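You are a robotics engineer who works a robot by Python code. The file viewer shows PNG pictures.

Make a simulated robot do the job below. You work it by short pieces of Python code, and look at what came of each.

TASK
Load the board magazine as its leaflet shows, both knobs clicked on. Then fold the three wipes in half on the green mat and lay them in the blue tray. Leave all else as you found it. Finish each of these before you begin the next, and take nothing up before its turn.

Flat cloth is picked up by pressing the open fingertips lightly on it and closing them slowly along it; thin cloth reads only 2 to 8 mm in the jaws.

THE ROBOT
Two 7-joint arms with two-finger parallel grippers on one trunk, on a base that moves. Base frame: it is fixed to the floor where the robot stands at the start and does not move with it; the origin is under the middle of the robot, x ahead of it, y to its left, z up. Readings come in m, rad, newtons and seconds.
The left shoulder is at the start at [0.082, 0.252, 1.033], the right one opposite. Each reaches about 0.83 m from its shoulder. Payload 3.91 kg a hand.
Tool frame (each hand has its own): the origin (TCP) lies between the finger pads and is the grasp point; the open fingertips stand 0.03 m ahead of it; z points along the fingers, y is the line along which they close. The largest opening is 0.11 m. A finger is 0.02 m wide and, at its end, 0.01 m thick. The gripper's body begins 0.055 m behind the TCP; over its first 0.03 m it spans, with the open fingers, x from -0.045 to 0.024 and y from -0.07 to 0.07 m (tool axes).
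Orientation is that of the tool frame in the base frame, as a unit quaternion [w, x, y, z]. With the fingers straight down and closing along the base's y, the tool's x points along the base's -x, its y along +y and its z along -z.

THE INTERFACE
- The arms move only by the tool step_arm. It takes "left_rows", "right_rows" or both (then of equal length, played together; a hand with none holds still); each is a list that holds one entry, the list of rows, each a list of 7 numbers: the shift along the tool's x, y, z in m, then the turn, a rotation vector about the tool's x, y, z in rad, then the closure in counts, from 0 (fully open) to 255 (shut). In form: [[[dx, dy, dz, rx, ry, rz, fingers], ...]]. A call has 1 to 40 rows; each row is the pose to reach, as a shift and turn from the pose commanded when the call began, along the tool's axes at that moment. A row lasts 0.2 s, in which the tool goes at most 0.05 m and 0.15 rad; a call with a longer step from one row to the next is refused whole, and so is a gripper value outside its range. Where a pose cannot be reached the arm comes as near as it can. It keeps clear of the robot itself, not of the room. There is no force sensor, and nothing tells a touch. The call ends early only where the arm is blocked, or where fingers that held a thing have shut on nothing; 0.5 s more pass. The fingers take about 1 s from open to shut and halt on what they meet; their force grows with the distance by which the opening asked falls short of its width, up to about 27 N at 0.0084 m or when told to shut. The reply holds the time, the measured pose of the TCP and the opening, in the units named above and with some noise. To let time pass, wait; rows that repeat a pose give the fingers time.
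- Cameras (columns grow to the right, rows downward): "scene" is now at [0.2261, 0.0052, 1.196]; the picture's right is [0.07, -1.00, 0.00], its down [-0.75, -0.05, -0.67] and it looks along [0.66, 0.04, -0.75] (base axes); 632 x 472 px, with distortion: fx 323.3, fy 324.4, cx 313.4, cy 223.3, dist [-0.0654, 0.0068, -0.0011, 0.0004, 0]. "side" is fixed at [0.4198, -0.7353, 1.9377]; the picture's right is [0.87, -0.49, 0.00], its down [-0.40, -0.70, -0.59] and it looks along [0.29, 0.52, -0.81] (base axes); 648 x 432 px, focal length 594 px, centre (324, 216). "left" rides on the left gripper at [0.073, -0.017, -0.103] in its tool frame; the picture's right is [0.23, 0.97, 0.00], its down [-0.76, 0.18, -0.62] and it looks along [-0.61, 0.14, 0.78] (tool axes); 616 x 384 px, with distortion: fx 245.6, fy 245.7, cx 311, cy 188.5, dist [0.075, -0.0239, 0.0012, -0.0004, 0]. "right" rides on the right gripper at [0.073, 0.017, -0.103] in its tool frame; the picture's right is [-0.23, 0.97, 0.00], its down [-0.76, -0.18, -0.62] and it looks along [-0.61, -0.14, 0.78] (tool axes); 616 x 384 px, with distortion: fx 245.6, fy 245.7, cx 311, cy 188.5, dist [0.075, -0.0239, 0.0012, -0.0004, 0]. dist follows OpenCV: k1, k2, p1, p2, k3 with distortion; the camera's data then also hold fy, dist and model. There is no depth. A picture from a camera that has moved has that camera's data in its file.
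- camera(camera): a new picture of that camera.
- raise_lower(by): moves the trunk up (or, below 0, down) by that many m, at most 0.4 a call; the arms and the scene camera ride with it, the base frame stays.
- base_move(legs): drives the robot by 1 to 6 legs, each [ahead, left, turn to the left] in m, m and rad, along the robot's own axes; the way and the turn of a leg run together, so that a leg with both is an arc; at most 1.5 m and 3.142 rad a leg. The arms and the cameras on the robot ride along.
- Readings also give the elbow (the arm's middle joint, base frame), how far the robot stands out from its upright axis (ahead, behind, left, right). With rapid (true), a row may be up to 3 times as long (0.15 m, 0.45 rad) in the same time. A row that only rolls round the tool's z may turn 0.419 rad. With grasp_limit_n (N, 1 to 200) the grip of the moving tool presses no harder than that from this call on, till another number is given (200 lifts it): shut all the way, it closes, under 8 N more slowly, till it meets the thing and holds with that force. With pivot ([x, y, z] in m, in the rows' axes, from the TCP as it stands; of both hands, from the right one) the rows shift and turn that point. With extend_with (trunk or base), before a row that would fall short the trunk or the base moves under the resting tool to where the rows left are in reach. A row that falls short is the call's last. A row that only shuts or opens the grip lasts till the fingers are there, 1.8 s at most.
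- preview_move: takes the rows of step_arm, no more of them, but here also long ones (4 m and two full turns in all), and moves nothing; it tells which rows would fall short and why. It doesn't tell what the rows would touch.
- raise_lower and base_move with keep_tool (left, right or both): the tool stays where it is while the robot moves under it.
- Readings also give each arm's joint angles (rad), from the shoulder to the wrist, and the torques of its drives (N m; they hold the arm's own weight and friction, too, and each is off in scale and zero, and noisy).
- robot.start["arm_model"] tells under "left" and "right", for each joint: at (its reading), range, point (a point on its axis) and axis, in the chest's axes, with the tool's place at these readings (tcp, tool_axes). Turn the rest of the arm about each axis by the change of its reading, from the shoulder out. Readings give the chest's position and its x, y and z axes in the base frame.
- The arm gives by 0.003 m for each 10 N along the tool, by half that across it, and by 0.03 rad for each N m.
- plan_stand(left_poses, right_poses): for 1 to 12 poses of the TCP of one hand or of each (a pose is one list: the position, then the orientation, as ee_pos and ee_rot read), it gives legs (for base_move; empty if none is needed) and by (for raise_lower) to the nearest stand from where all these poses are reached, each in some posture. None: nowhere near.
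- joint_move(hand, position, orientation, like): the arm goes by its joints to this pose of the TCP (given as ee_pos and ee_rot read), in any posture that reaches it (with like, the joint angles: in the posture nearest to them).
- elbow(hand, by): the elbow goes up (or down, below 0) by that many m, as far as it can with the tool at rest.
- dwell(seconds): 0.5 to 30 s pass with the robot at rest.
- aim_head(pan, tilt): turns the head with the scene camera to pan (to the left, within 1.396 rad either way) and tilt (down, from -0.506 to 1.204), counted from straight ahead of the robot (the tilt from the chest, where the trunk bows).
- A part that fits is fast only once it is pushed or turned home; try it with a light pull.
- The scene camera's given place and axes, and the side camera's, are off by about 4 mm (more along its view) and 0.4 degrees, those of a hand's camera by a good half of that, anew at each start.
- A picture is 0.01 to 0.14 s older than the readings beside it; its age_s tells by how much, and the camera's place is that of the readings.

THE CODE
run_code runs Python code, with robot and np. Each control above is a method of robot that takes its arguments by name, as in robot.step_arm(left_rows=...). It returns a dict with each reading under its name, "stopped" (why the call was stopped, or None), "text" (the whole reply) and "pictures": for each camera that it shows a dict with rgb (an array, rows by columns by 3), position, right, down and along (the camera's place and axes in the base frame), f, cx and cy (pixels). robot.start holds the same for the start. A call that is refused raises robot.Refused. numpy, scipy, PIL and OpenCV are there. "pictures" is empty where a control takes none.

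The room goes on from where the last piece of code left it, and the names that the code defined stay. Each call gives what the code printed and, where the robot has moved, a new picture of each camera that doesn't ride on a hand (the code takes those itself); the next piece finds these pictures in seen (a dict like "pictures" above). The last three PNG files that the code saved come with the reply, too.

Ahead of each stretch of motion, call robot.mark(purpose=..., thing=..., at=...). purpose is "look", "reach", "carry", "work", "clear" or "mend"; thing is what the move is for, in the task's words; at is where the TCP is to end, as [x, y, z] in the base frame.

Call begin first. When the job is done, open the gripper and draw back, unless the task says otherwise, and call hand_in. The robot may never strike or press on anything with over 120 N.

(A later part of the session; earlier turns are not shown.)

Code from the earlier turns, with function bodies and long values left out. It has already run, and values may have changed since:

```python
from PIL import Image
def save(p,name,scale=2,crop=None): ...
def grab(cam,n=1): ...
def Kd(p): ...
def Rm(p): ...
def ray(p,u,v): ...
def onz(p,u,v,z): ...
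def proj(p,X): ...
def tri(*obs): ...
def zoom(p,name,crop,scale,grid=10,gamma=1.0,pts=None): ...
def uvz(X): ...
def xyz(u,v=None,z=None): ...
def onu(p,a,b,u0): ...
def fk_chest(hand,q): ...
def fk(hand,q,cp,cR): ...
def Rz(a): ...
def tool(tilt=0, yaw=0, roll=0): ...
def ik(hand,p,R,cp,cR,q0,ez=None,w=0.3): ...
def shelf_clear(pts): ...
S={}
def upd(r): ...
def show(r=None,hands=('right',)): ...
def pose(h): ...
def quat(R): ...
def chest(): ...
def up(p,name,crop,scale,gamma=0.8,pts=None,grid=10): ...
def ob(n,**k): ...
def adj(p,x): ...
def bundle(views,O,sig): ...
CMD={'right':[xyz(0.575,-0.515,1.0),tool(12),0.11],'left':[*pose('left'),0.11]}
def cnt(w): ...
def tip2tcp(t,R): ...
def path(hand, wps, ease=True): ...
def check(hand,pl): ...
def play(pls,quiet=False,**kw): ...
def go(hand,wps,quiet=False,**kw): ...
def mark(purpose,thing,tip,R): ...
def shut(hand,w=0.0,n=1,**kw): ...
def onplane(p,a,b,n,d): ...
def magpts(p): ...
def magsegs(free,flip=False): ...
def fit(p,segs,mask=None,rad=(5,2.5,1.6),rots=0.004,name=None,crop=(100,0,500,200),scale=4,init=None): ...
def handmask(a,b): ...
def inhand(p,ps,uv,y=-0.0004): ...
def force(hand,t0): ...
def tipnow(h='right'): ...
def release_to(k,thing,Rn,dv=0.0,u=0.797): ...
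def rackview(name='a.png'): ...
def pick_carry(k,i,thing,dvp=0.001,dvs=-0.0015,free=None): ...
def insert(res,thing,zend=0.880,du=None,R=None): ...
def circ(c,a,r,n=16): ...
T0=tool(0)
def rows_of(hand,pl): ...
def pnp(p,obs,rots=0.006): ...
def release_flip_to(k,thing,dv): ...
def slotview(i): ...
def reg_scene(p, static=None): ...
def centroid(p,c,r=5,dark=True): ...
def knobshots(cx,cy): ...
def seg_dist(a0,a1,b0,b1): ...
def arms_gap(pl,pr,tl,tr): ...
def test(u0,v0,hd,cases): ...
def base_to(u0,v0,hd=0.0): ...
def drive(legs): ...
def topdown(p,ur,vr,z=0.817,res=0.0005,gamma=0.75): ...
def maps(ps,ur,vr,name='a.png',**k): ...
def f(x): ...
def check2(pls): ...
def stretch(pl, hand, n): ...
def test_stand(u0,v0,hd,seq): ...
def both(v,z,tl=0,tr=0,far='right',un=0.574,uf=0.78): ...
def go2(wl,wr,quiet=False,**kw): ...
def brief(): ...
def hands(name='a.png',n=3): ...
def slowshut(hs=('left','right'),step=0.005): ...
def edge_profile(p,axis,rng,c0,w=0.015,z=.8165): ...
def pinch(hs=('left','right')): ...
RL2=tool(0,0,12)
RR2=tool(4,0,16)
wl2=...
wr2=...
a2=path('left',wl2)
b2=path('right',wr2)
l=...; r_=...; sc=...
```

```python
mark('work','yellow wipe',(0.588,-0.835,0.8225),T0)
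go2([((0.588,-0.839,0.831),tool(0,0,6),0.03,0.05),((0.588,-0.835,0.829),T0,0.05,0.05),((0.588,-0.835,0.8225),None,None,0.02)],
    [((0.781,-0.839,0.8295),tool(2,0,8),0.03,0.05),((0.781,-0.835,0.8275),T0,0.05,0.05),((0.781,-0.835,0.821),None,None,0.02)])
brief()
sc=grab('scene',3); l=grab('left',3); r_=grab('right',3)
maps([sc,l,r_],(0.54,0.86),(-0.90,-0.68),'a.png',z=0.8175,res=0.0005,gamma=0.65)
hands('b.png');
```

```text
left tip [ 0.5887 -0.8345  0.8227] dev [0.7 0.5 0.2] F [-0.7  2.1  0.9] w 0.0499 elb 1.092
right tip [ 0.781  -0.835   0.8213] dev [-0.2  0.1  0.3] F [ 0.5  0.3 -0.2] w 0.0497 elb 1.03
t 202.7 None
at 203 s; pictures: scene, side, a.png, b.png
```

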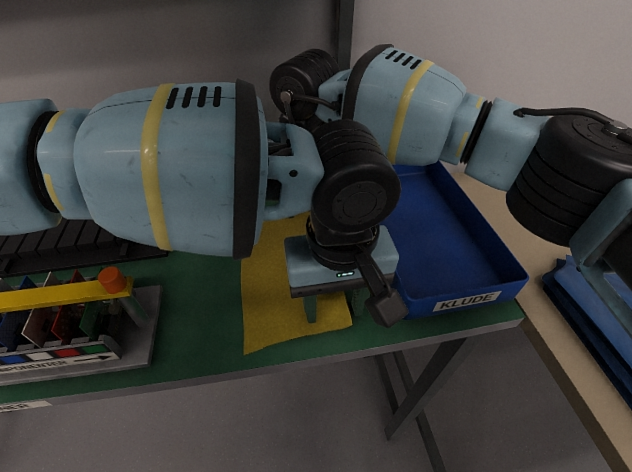

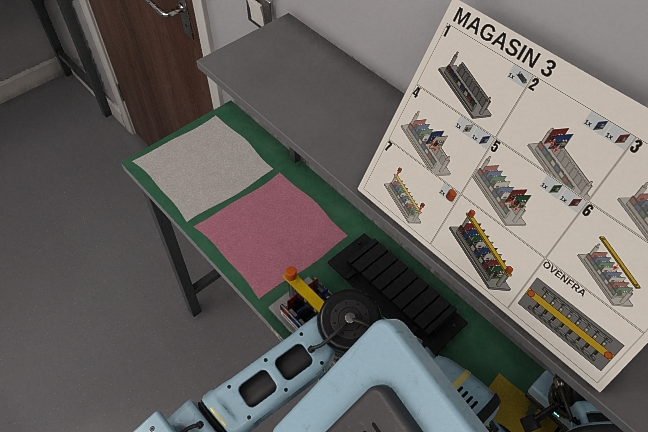

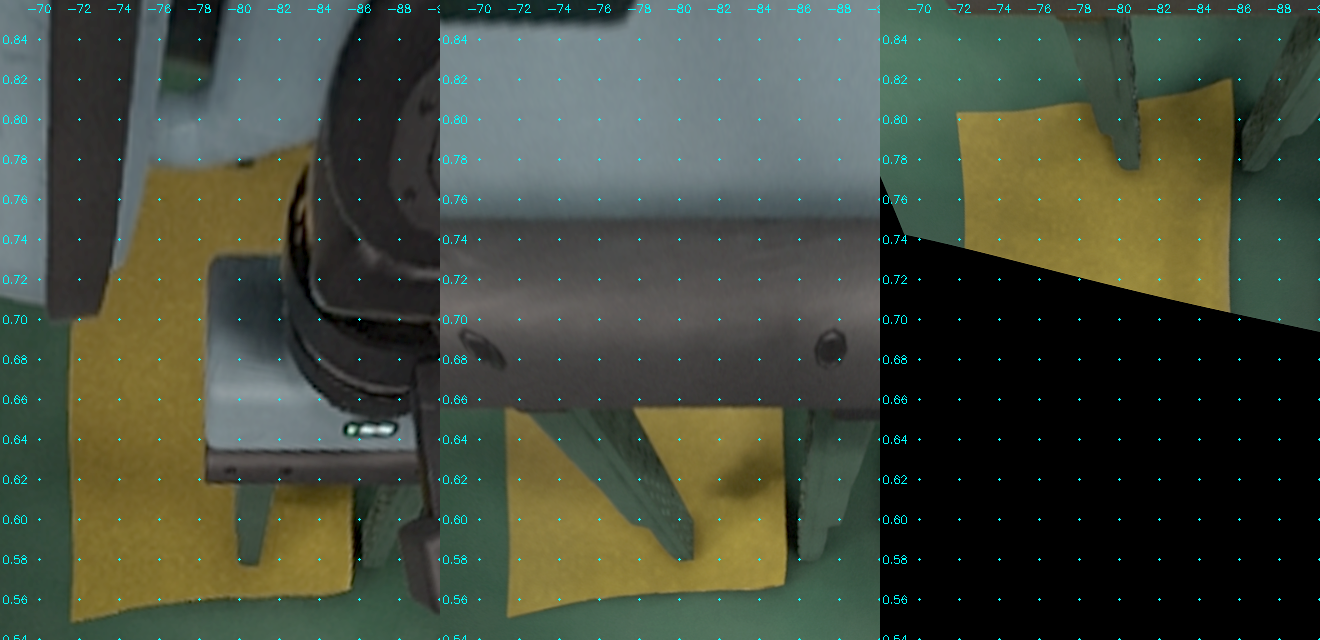

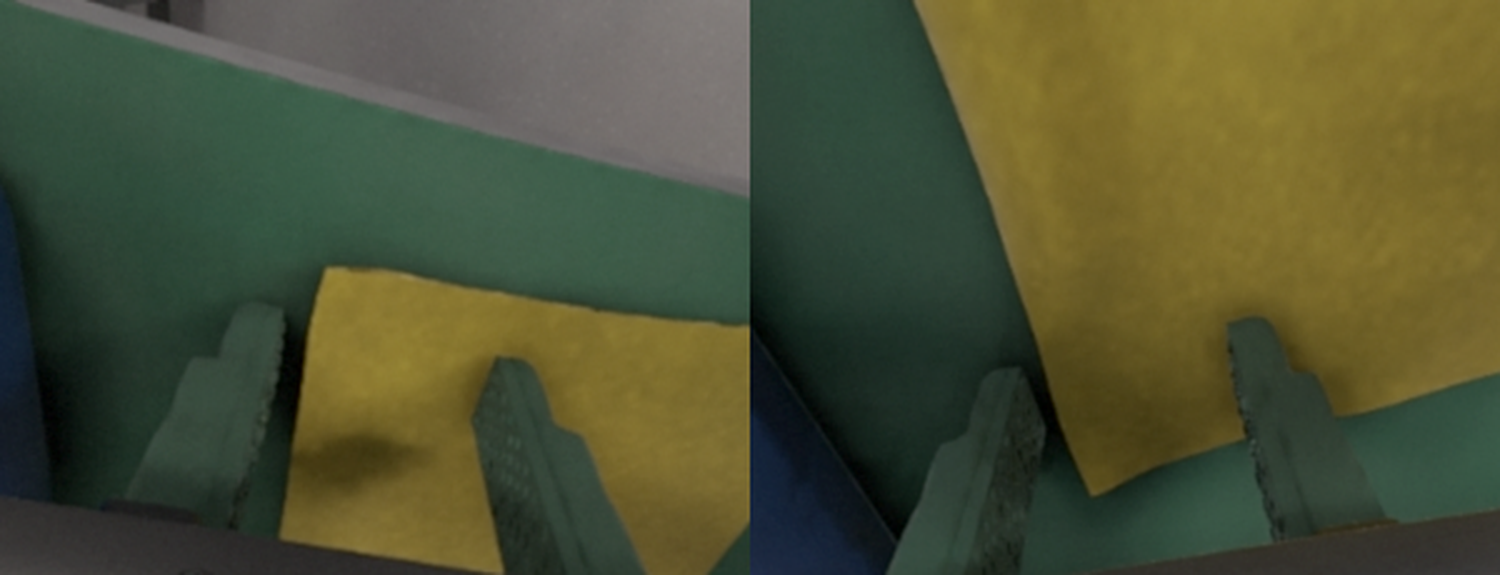

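```python
mark('work','yellow wipe',(0.588,-0.848,0.8217),T0)
go2([((0.588,-0.836,0.8217),None,None,0.02),((0.588,-0.848,0.8217),None,None,0.02)],
    [((0.781,-0.836,0.8200),None,None,0.02),((0.781,-0.848,0.8200),None,None,0.02)])
brief()
sc=grab('scene',3); l=grab('left',3); r_=grab('right',3)
maps([sc,l,r_],(0.54,0.86),(-0.90,-0.68),'a.png',z=0.8175,res=0.0005,gamma=0.65)
hands('b.png');
```

```text
left tip [ 0.5884 -0.8475  0.8224] dev [0.4 0.3 0.7] F [-1.1  2.3  2.8] w 0.0499 elb 1.09
right tip [ 0.7811 -0.8476  0.8208] dev [-0.1  0.4  0.8] F [0.3 0.5 2.3] w 0.0499 elb 1.029
t 203.8 None
at 204 s; pictures: scene, side, a.png, b.png
```

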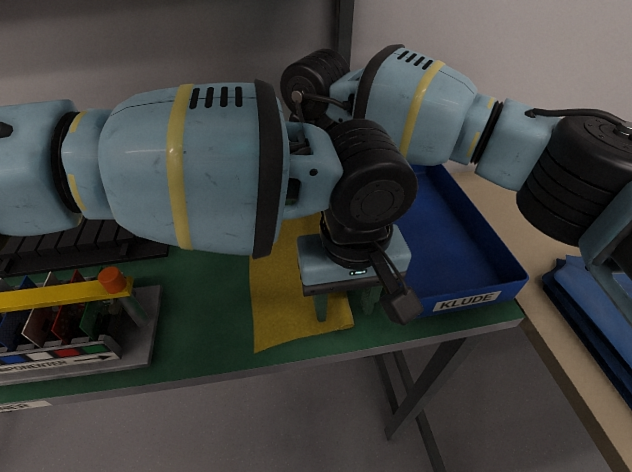

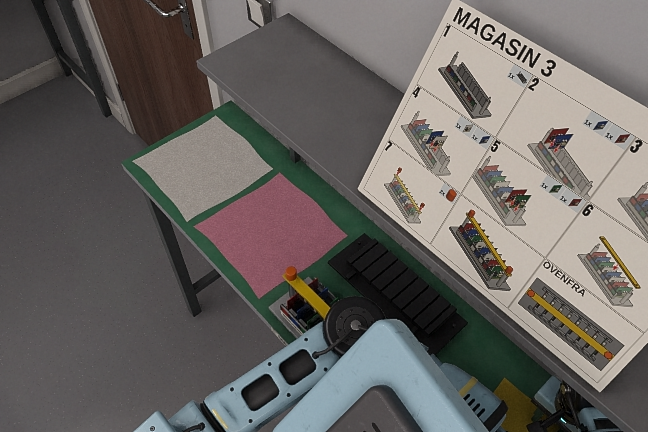

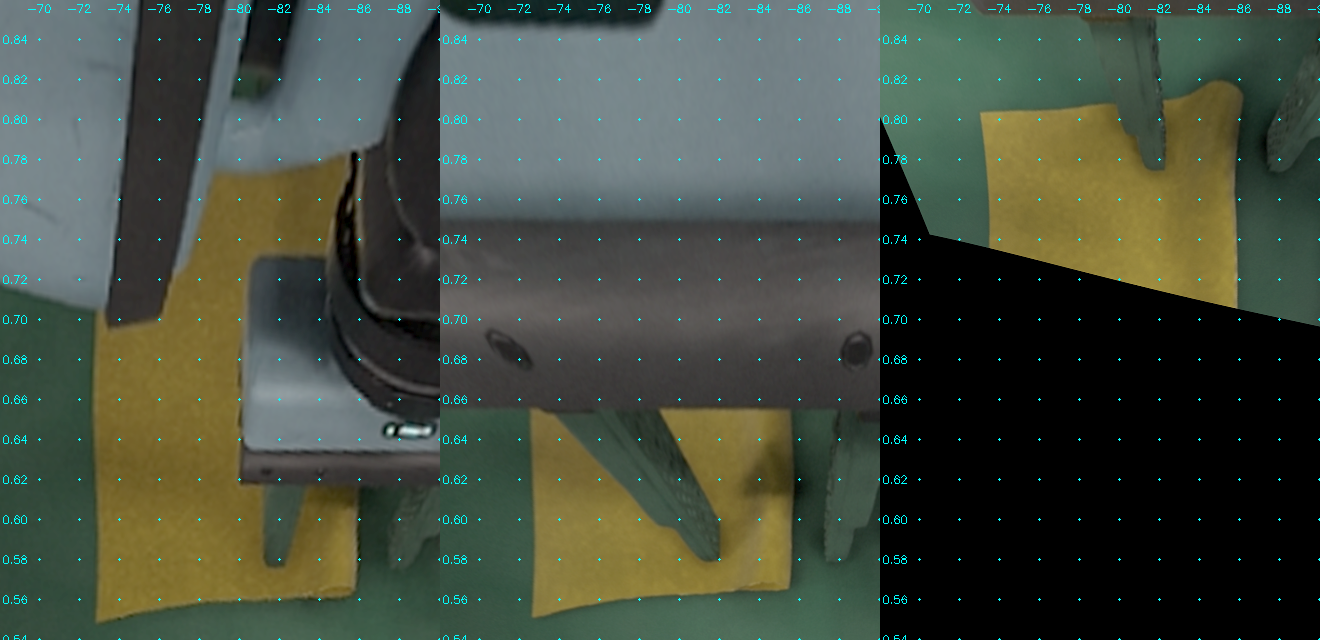

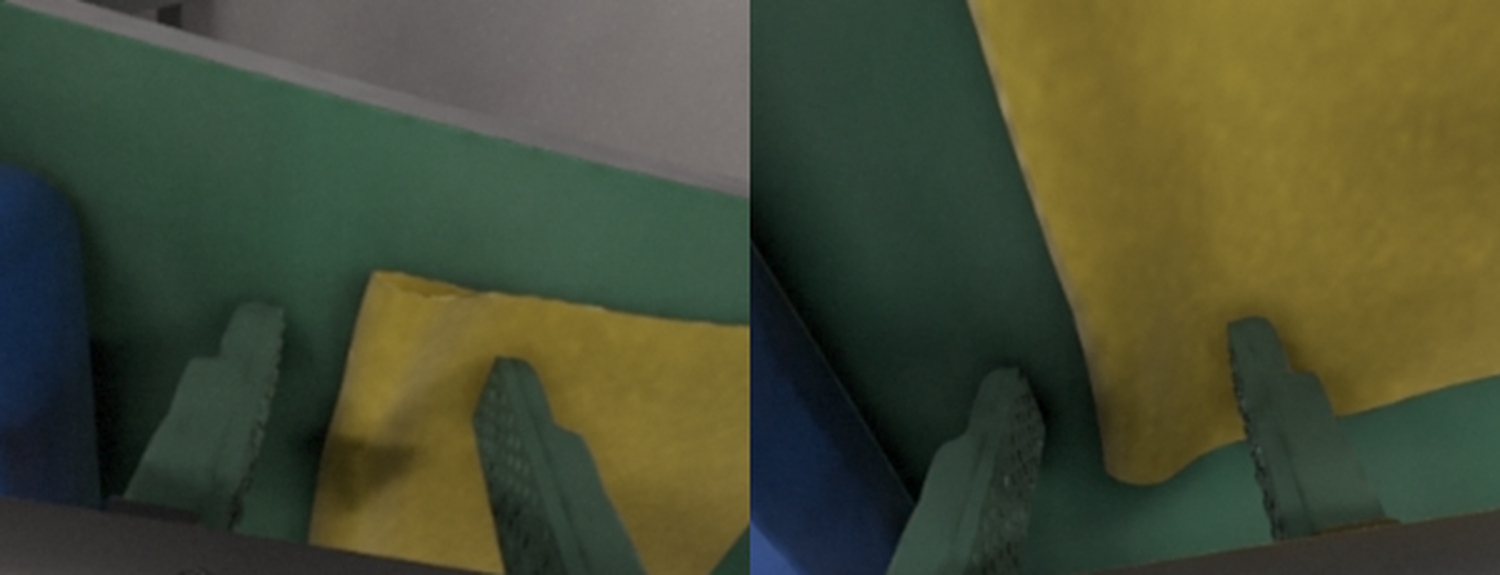

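```python
mark('work','yellow wipe',(0.588,-0.859,0.8217),T0)
go2([((0.588,-0.859,0.8217),None,None,0.02)],[((0.781,-0.859,0.8200),None,None,0.02)])
brief()
sc=grab('scene',3); l=grab('left',3); r_=grab('right',3)
maps([sc,l,r_],(0.54,0.86),(-0.90,-0.68),'a.png',z=0.8175,res=0.0005,gamma=0.65)
hands('b.png');
```

```text
left tip [ 0.5882 -0.8583  0.8223] dev [0.2 0.5 0.6] F [0.2 1.  1.4] w 0.0499 elb 1.091
right tip [ 0.7809 -0.8584  0.8207] dev [-0.3  0.5  0.7] F [0.7 0.3 1.9] w 0.0497 elb 1.031
t 204.8 None
at 205 s; pictures: scene, side, a.png, b.png
```

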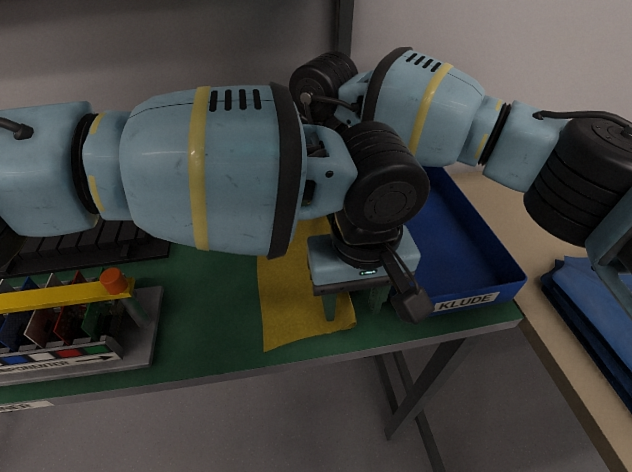

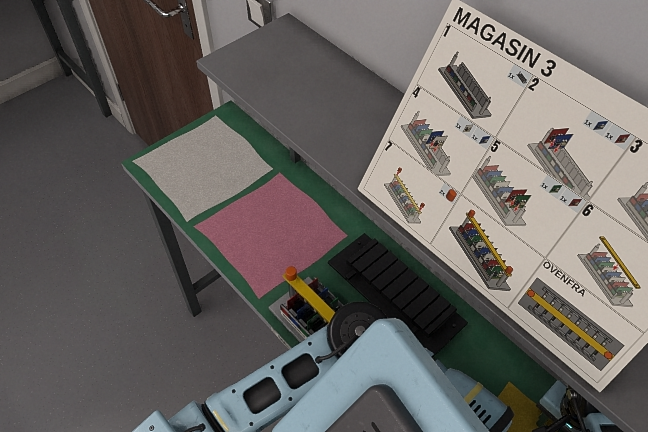

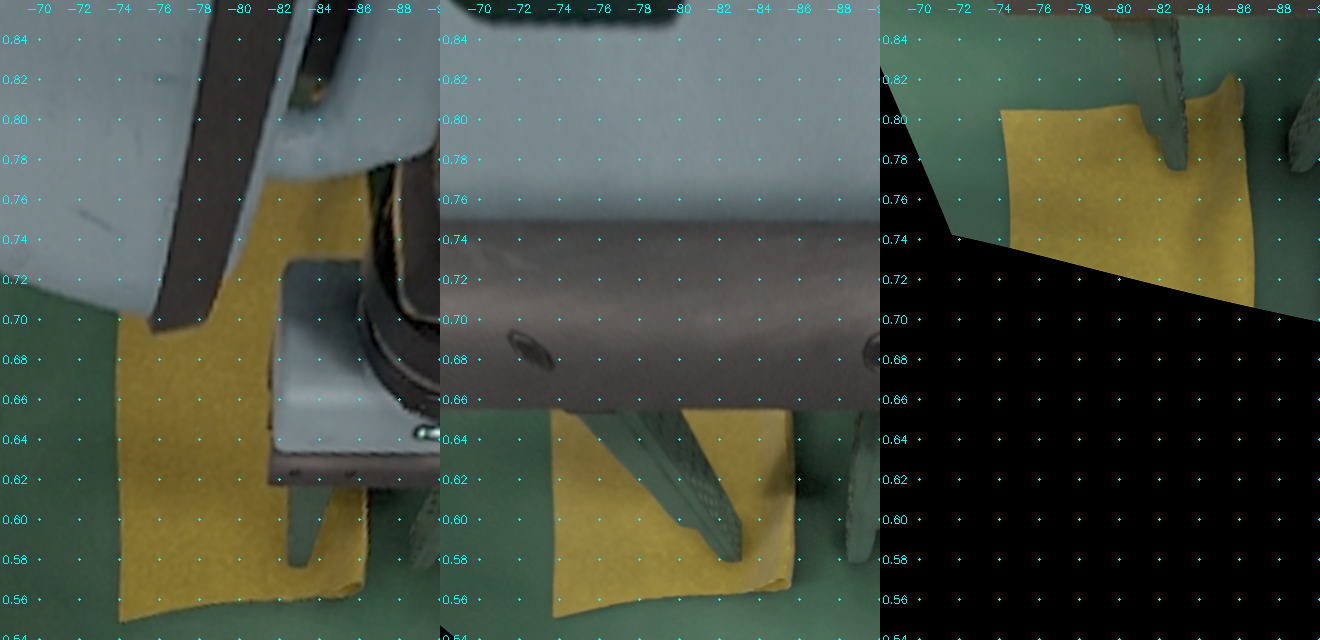

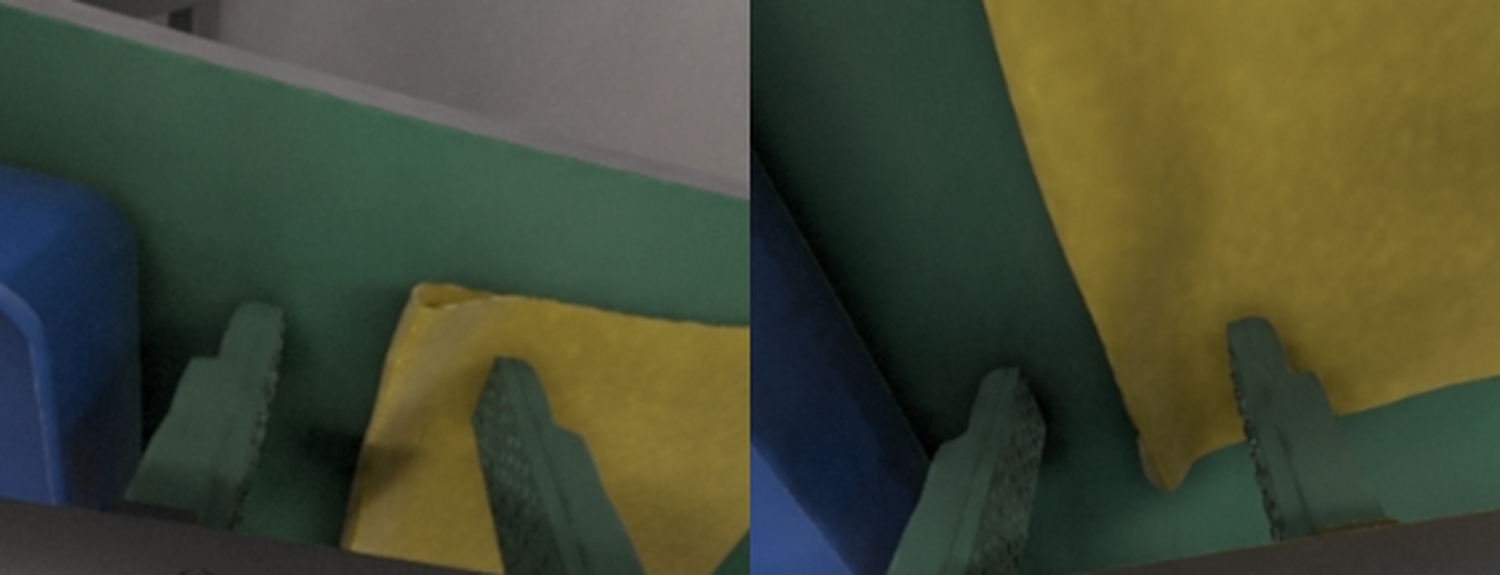

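```python
wl=[((0.588,-0.857,0.85),None,None,0.08),((0.588,-0.787,0.965),tool(8),0.064,0.14)]
wr=[((0.781,-0.857,0.848),None,None,0.08),((0.775,-0.787,0.895),tool(4),0.064,0.14)]
a=path('left',wl); b=path('right',wr)
b=b[:2]+[ (p,R,w) for p,R,w in path('right',[wr[0],((0.775,-0.787,0.895),tool(4),0.064,0.09)])[2:]]
print(len(a),len(b))
if check2({'left':a,'right':b}):
    mark('clear','yellow wipe',(0.588,-0.787,0.965),tool(8))
    r=play({'left':a,'right':b},quiet=True); brief()
    sc=grab('scene',3); l=grab('left',3); r_=grab('right',3)
    maps([sc,l,r_],(0.54,0.86),(-0.90,-0.68),'a.png',z=0.8175,res=0.0005,gamma=0.65)
```

```text
7 7
rows 7 gap 0.012 shelf 0.044 err 0.0 | every row is in reach
left tip [ 0.589  -0.786   0.9651] dev [1.  1.  0.1] F [-4.6  3.4  3.9] w 0.0646 elb 1.176
right tip [ 0.7748 -0.7865  0.8951] dev [-0.3  0.4  0.1] F [-1.   1.   0.6] w 0.0646 elb 1.073
t 206.9 None
at 207 s; pictures: scene, side, a.png
```

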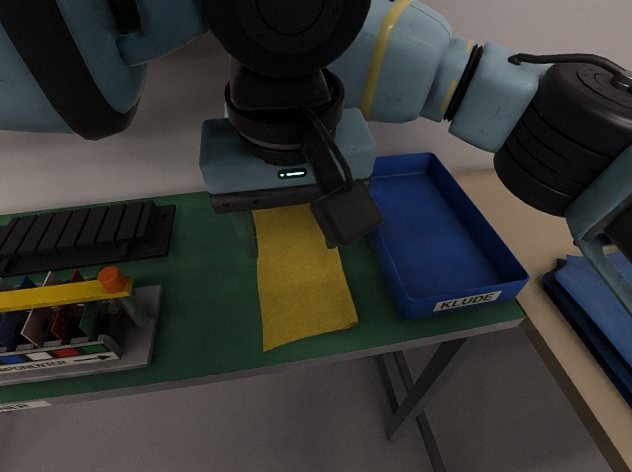

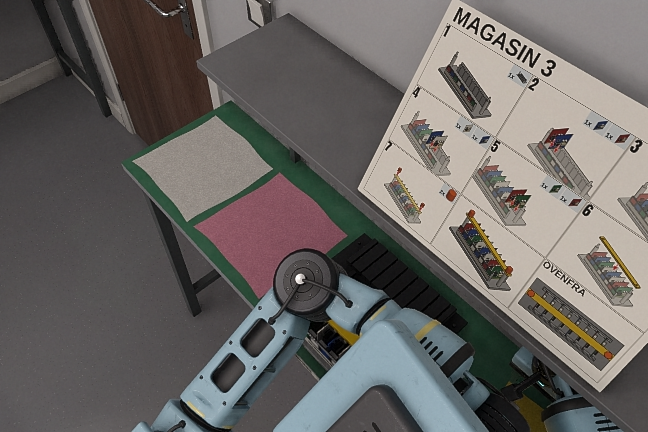

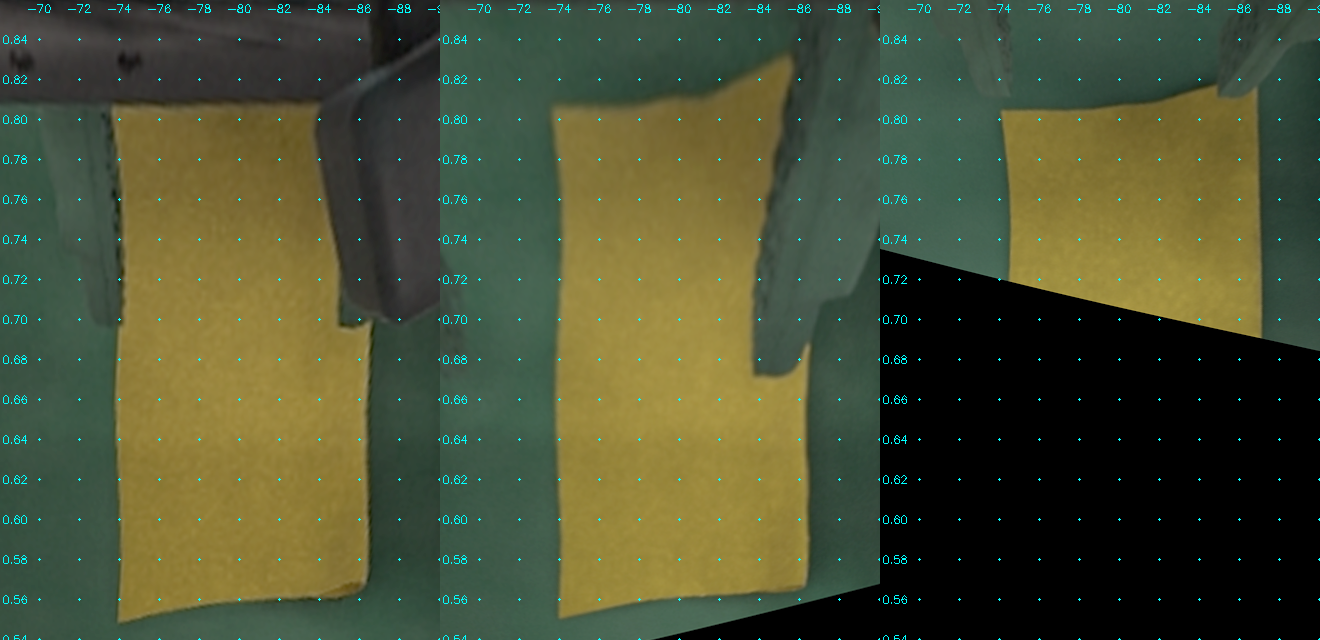

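```python
YEL=dict(cn=(0.566,-0.864),cf=(0.815,-0.868),en=(0.55,-0.740),ef=(0.804,-0.742))
leg=base_to(0.15,-0.12,0); print(leg)
mark('reach','pink wipe',(0.588,-0.152,0.965),tool(8))
drive([leg])
for h in CMD: CMD[h][:2]=pose(h)
brief()
sc=grab('scene',3); l=grab('left',3); r_=grab('right',3); sd=grab('side',2)
maps([l,r_],(0.53,0.86),(-0.31,0.0),'a.png',z=0.817,res=0.0005,gamma=0.65)
```

```text
[-0.0002562253170732051, 0.6347127914431414, 0.0021955770215074943]
stopped None base [ 0.151 -0.133  0.   ] -0.13
right dev [-0.4  5.1  0.1] [ 0.776 -0.165  0.895]
left dev [ 0.4  4.7 -0.3] [ 0.589 -0.165  0.965]
left tip [ 0.5896 -0.1608  0.9647] dev [0. 0. 0.] F [-3.5  2.2  2.5] w 0.0646 elb 1.176
right tip [ 0.7757 -0.1603  0.8951] dev [0. 0. 0.] F [-1.3  0.6  0.9] w 0.0646 elb 1.073
t 212.6 None
at 213 s; pictures: scene, side, a.png
```

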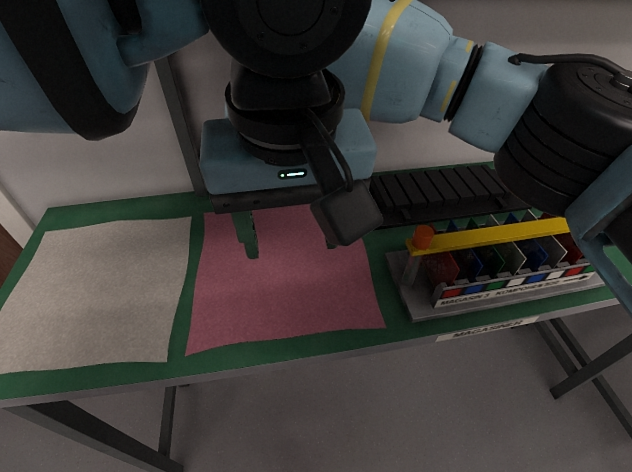

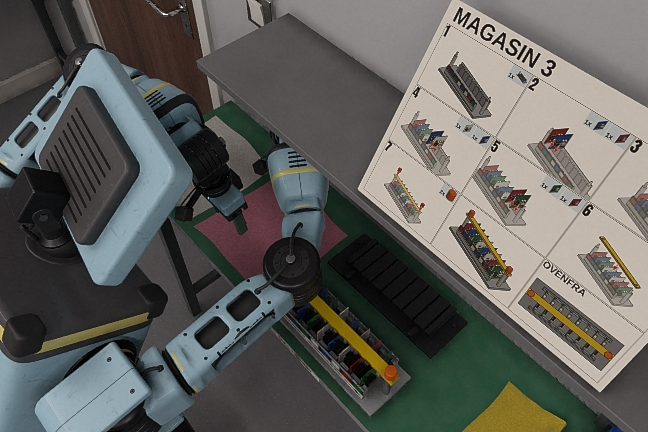

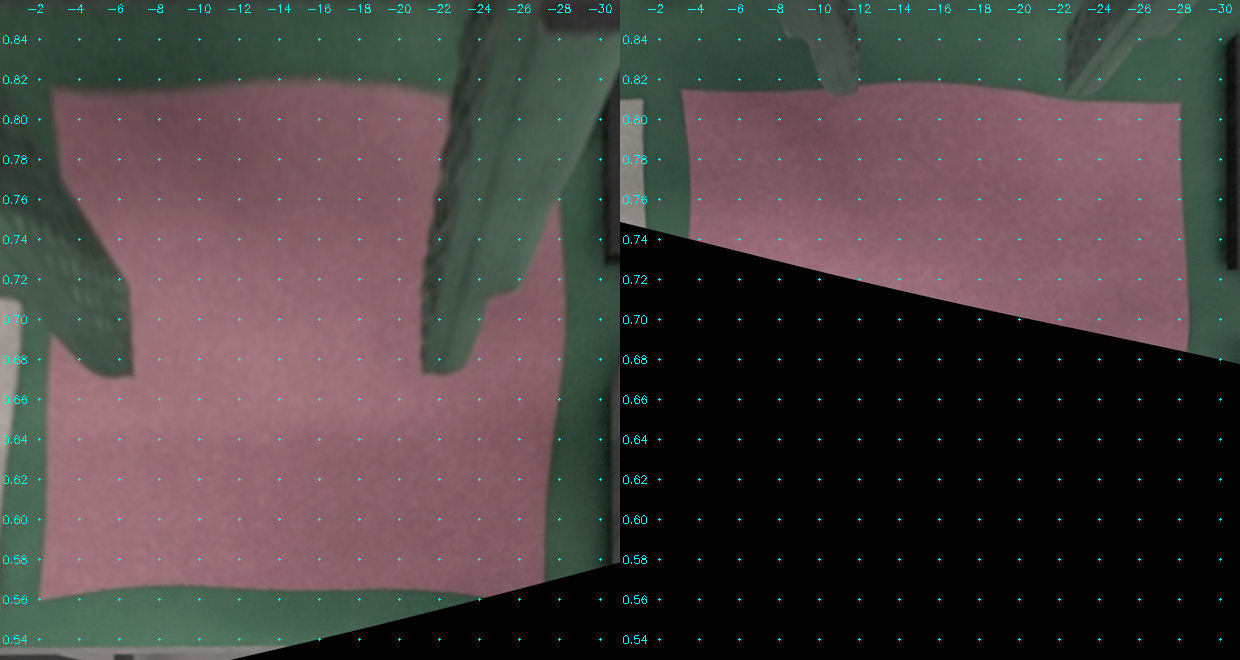

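```python
Ty=tool(0,-2)
hL=(0.592,-0.1487); hR=(0.786,-0.1565)
wl=[((*hL,0.86),Ty,0.064,0.14),((*hL,0.83),None,None,0.08)]
wr=[((*hR,0.858),Ty,0.064,0.05),((*hR,0.8285),None,None,0.08)]
a=path('left',wl); b=path('right',wr); print(len(a),len(b))
if check2({'left':a,'right':b}):
    mark('reach','pink wipe',(*hL,0.8198),Ty)
    r=play({'left':a,'right':b},quiet=True)
    TQ={h:np.array(S[h+'_joint torques']) for h in CMD}
    l=grab('left',2); r_=grab('right',2)
    go2([((*hL,0.8198),None,None,0.025)],[((*hR,0.818),None,None,0.025)])
    brief()
    l=grab('left',3); r_=grab('right',3)
    maps([l,r_],(0.53,0.86),(-0.31,0.0),'a.png',z=0.817,res=0.0005,gamma=0.65)
```

```text
6 6
rows 6 gap 0.018 shelf 0.048 err 0.0 | every row is in reach
left tip [ 0.5922 -0.1498  0.8217] dev [ 0.2 -1.1  1.9] F [0.5 0.6 4.6] w 0.0621 elb 1.091
right tip [ 0.7854 -0.1571  0.8201] dev [-0.7 -0.6  2.1] F [0.8 1.8 2.9] w 0.0633 elb 1.033
t 215.7 None
at 216 s; pictures: scene, side, a.png
```

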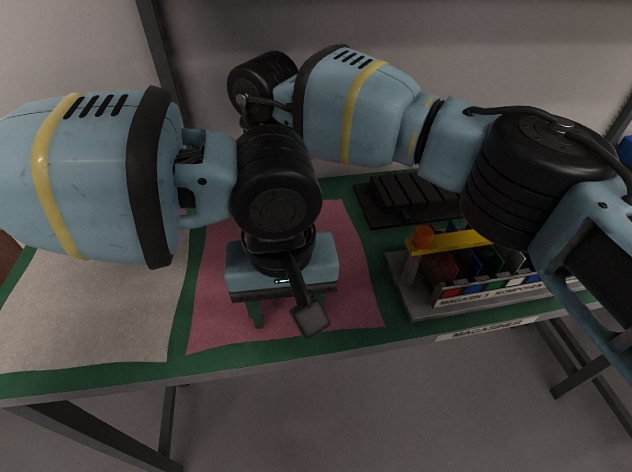

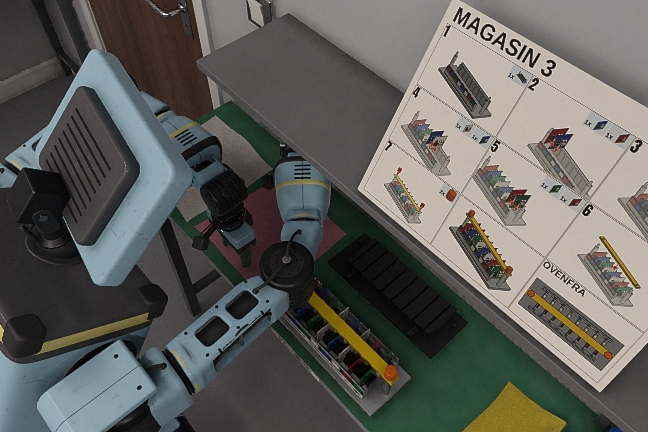

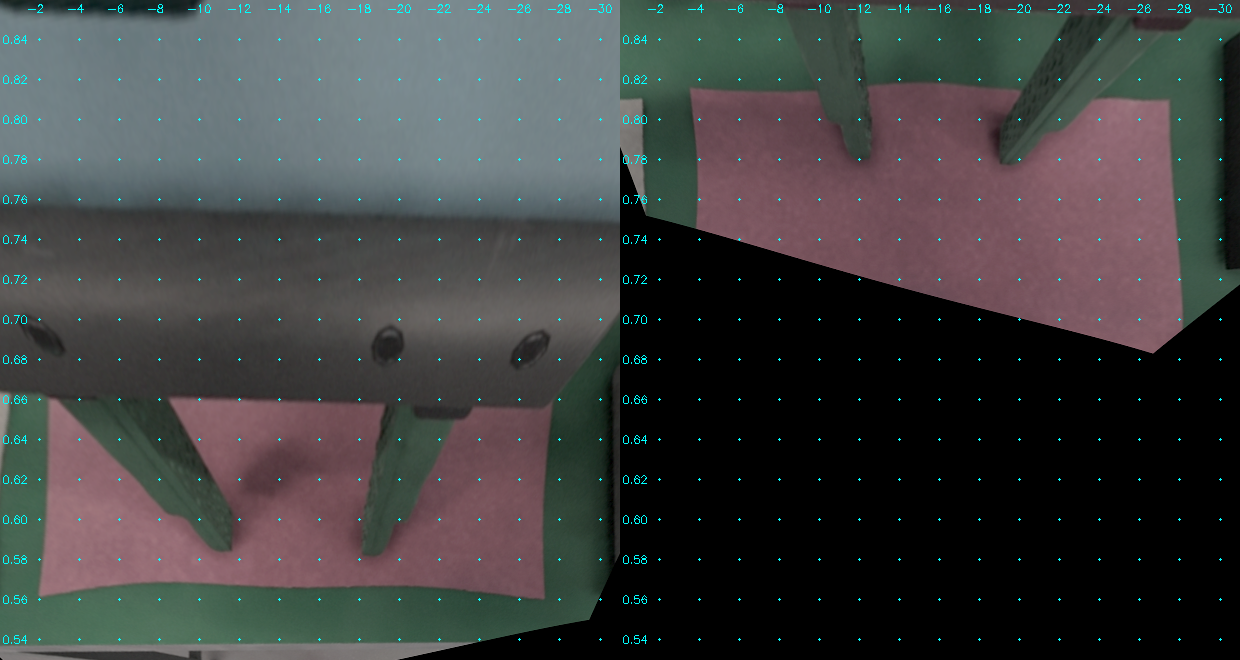

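```python
mark('reach','pink wipe',(*hL,0.8198),Ty)
slowshut(step=0.006); brief()
l=grab('left',3); r_=grab('right',3)
maps([l,r_],(0.53,0.86),(-0.31,0.0),'a.png',z=0.817,res=0.0005,gamma=0.65)
hands('b.png');
```

```text
left tip [ 0.5922 -0.1504  0.8217] dev [ 0.2 -1.6  1.9] F [ 2.  -1.4  3.7] w 0.0023 elb 1.09
right tip [ 0.7854 -0.1579  0.8203] dev [-0.7 -1.3  2.3] F [-2.6 -1.6  3.3] w 0.0023 elb 1.033
t 224.6 None
at 225 s; pictures: scene, side, a.png, b.png
```

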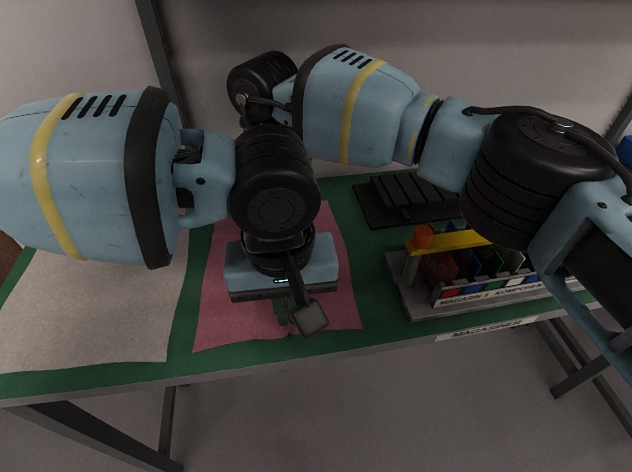

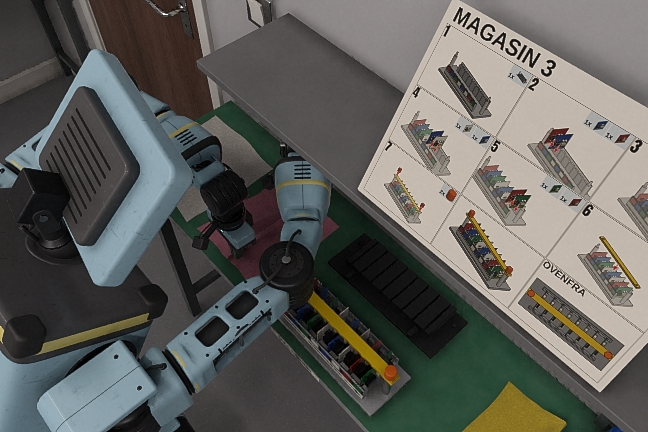

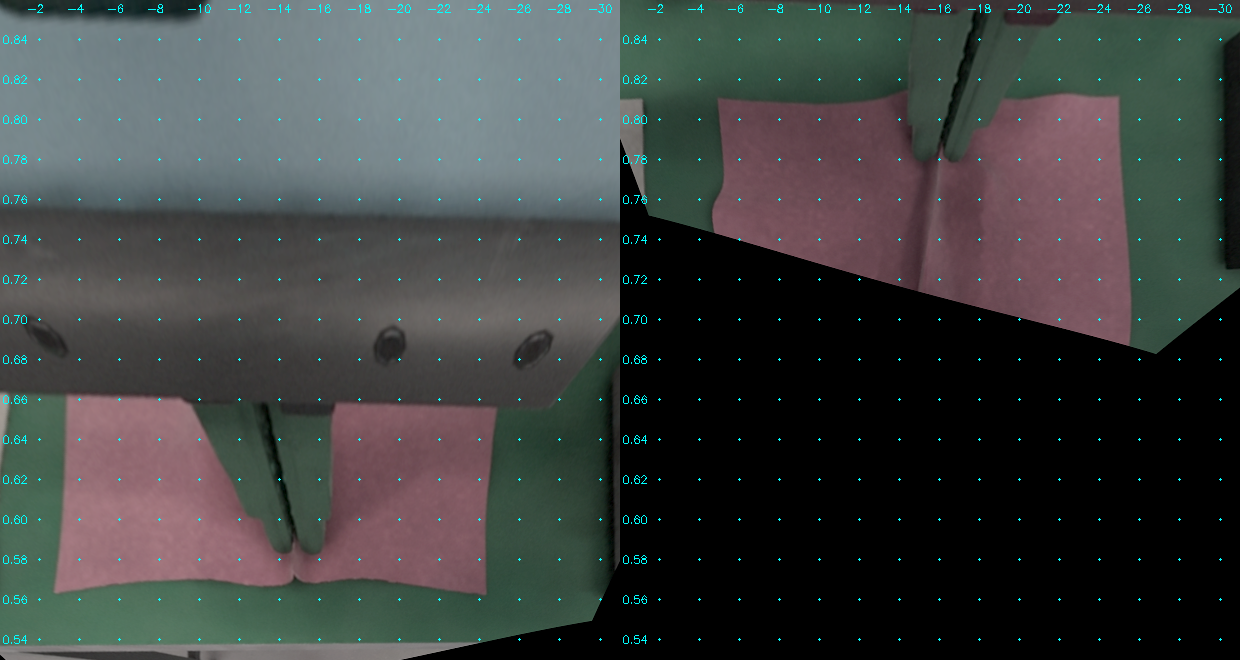

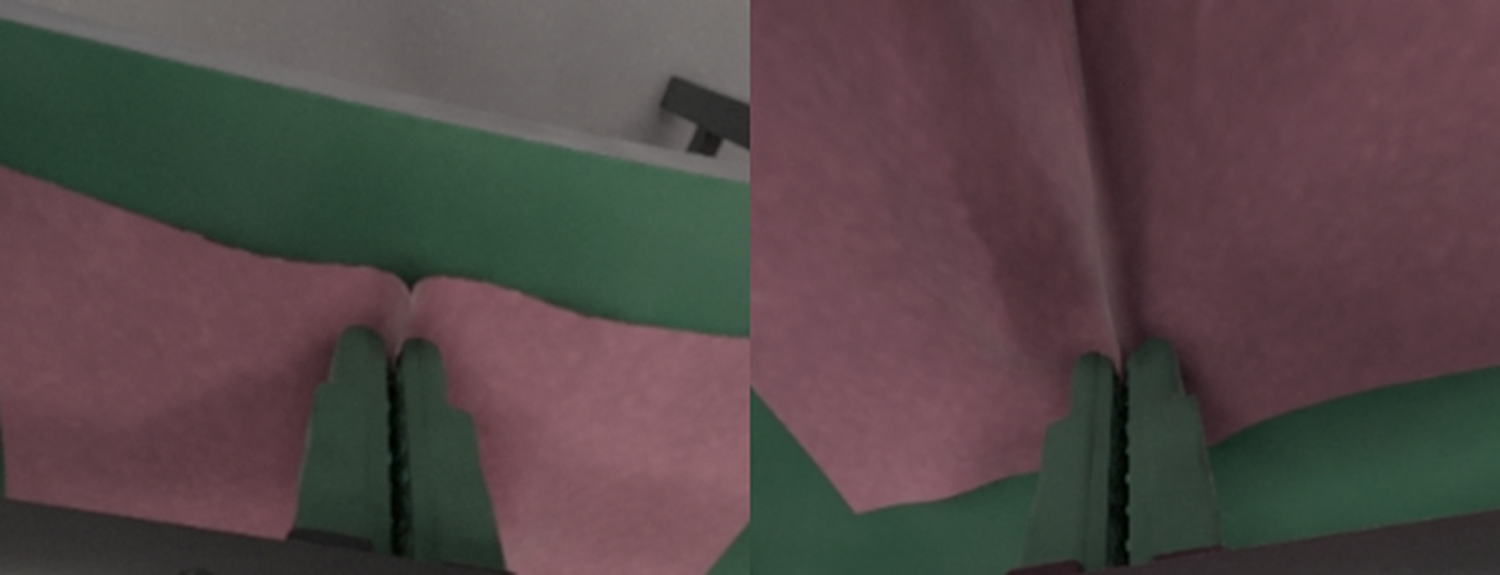

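```python
def foldpath(hL,hR,vh,yaw=0,du=0.0):
    # vh: v of the near hand where the wipe hangs; the far hand keeps its offset
    d=hR[1]-hL[1]; uL=hL[0]+du; uR=hR[0]+du; vm=hL[1]+0.25*(vh-hL[1])
    wl=[((*hL,0.84),None,None,0.06),((uL,vm,0.925),tool(6,yaw,0),None,0.09),((uL,vh,0.949),tool(8,yaw,0),None,0.09)]
    wr=[((*hR,0.8385),None,None,0.06),((uR,vm+d,0.9235),tool(6,yaw,18),None,0.09),((uR,vh+d,0.9475),tool(8,yaw,24),None,0.09)]
    wl2=[((uL,vh-0.03,0.922),None,None,0.08),((uL,vh-0.125,0.838),tool(1,yaw,5),None,0.08),((uL,vh-0.14,0.829),tool(0,yaw,6),None,0.05)]
    wr2=[((uR,vh+d-0.03,0.9205),None,None,0.08),((uR,vh+d-0.125,0.8365),tool(4,yaw,12),None,0.08),((uR,vh+d-0.14,0.8275),tool(3,yaw,10),None,0.05)]
    return wl,wr,wl2,wr2
wl,wr,wl2,wr2=foldpath(hL,hR,-0.052,-2,-0.004)
a=path('left',wl+wl2); b=path('right',wr+wr2); print(len(a),len(b))
if len(a)==len(b) and check2({'left':a,'right':b}):
    mark('work','pink wipe',wl2[-1][0],wl2[-1][1])
    go2(wl,wr); brief()
    scH=grab('scene',1); lH=grab('left',1); rH=grab('right',1)
    if min(S['left_grip_width'],S['right_grip_width'])>0.001 and not S['stopped']:
        go2(wl2,wr2); brief()
    sc=grab('scene',3); l=grab('left',3); r_=grab('right',3)
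    maps([sc,l,r_],(0.54,0.86),(-0.25,-0.03),'a.png',z=0.8175,res=0.0005,gamma=0.65)
    Image.fromarray(np.hstack([scH['rgb'][88:],lH['rgb']])).save('b.png')
```

```text
25 25
rows 25 gap 0.02 shelf 0.025 err 0.0 | every row is in reach
left tip [ 0.5886 -0.0527  0.9487] dev [ 0.5 -0.7 -0.3] F [-3.5  3.5  5.5] w 0.0023 elb 1.157
right tip [ 0.7813 -0.0606  0.9475] dev [-0.6 -0.8 -0. ] F [ 1.   1.9 -1.6] w 0.0023 elb 1.069
t 227.5 None
left tip [ 0.5883 -0.1927  0.8292] dev [ 0.1 -0.7  0.2] F [ 0.  -1.2 -0.3] w 0.0023 elb 1.099
right tip [ 0.7816 -0.2007  0.8277] dev [-0.4 -0.9  0.2] F [ 0.3 -0.4 -1.3] w 0.0023 elb 1.021
t 232.5 None
at 233 s; pictures: scene, side, a.png, b.png
```

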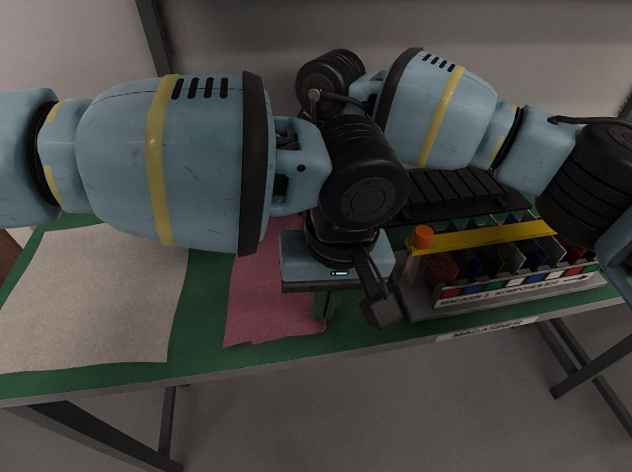

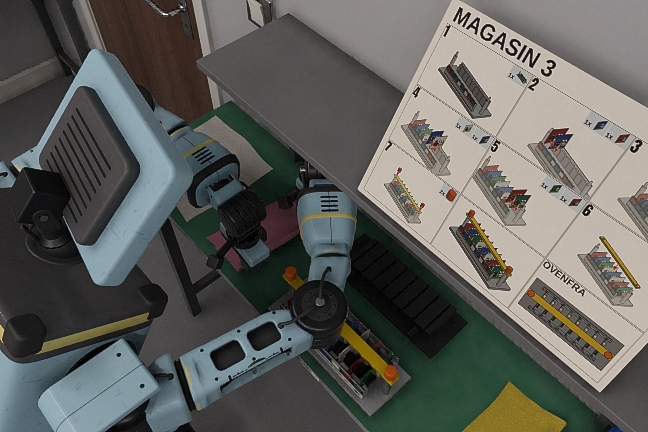

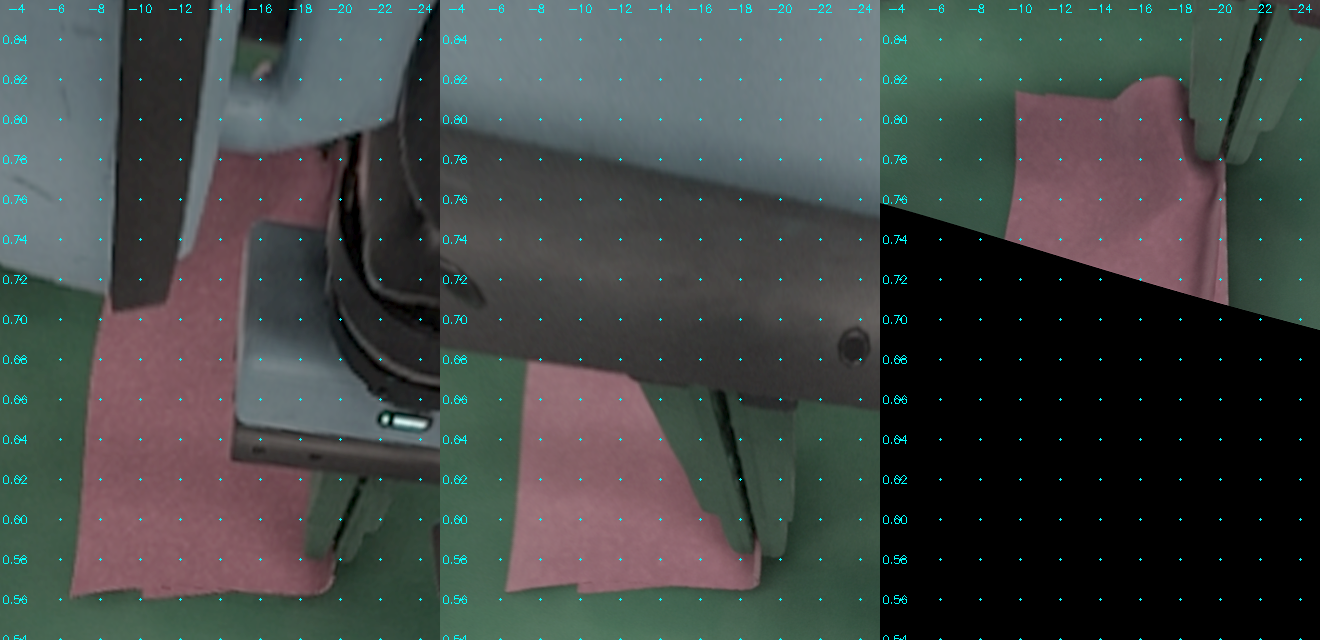

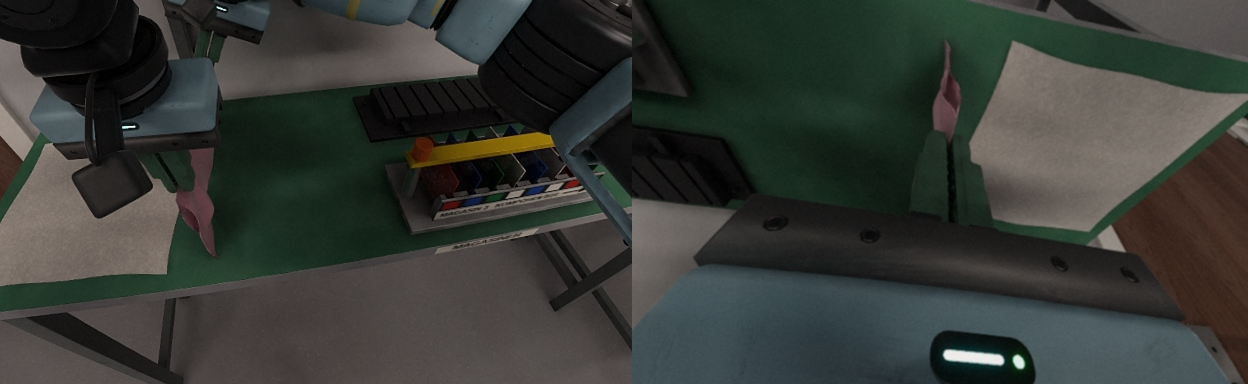

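```python
hands('b.png');
nL=np.array(wl2[-1][0][:2]); nR=np.array(wr2[-1][0][:2]); print(nL,nR)
mark('work','pink wipe',(nL[0],nL[1]+0.005,0.831),Ty)
go2([((nL[0],nL[1]+0.001,0.832),tool(0,-2,3),0.03,0.05),((nL[0],nL[1]+0.005,0.831),Ty,0.05,0.05)],
    [((nR[0],nR[1]+0.001,0.834),tool(2,-2,5),0.03,0.05),((nR[0],nR[1]+0.005,0.834),Ty,0.05,0.05)])
brief()
sc=grab('scene',3); l=grab('left',3); r_=grab('right',3)
maps([sc,l,r_],(0.54,0.86),(-0.25,-0.03),'a.png',z=0.8175,res=0.0005,gamma=0.65)
hands('c.png');
```

```text
[ 0.588 -0.192] [ 0.782  -0.1998]
left tip [ 0.5876 -0.1875  0.8303] dev [-0.3 -0.4 -0.7] F [-0.3 -0.9  0.2] w 0.0501 elb 1.093
right tip [ 0.782  -0.1948  0.8334] dev [-0.1  0.  -0.6] F [ 0.8  0.3 -1.4] w 0.0501 elb 1.037
t 234.2 None
at 234 s; pictures: scene, side, b.png, a.png, c.png
```

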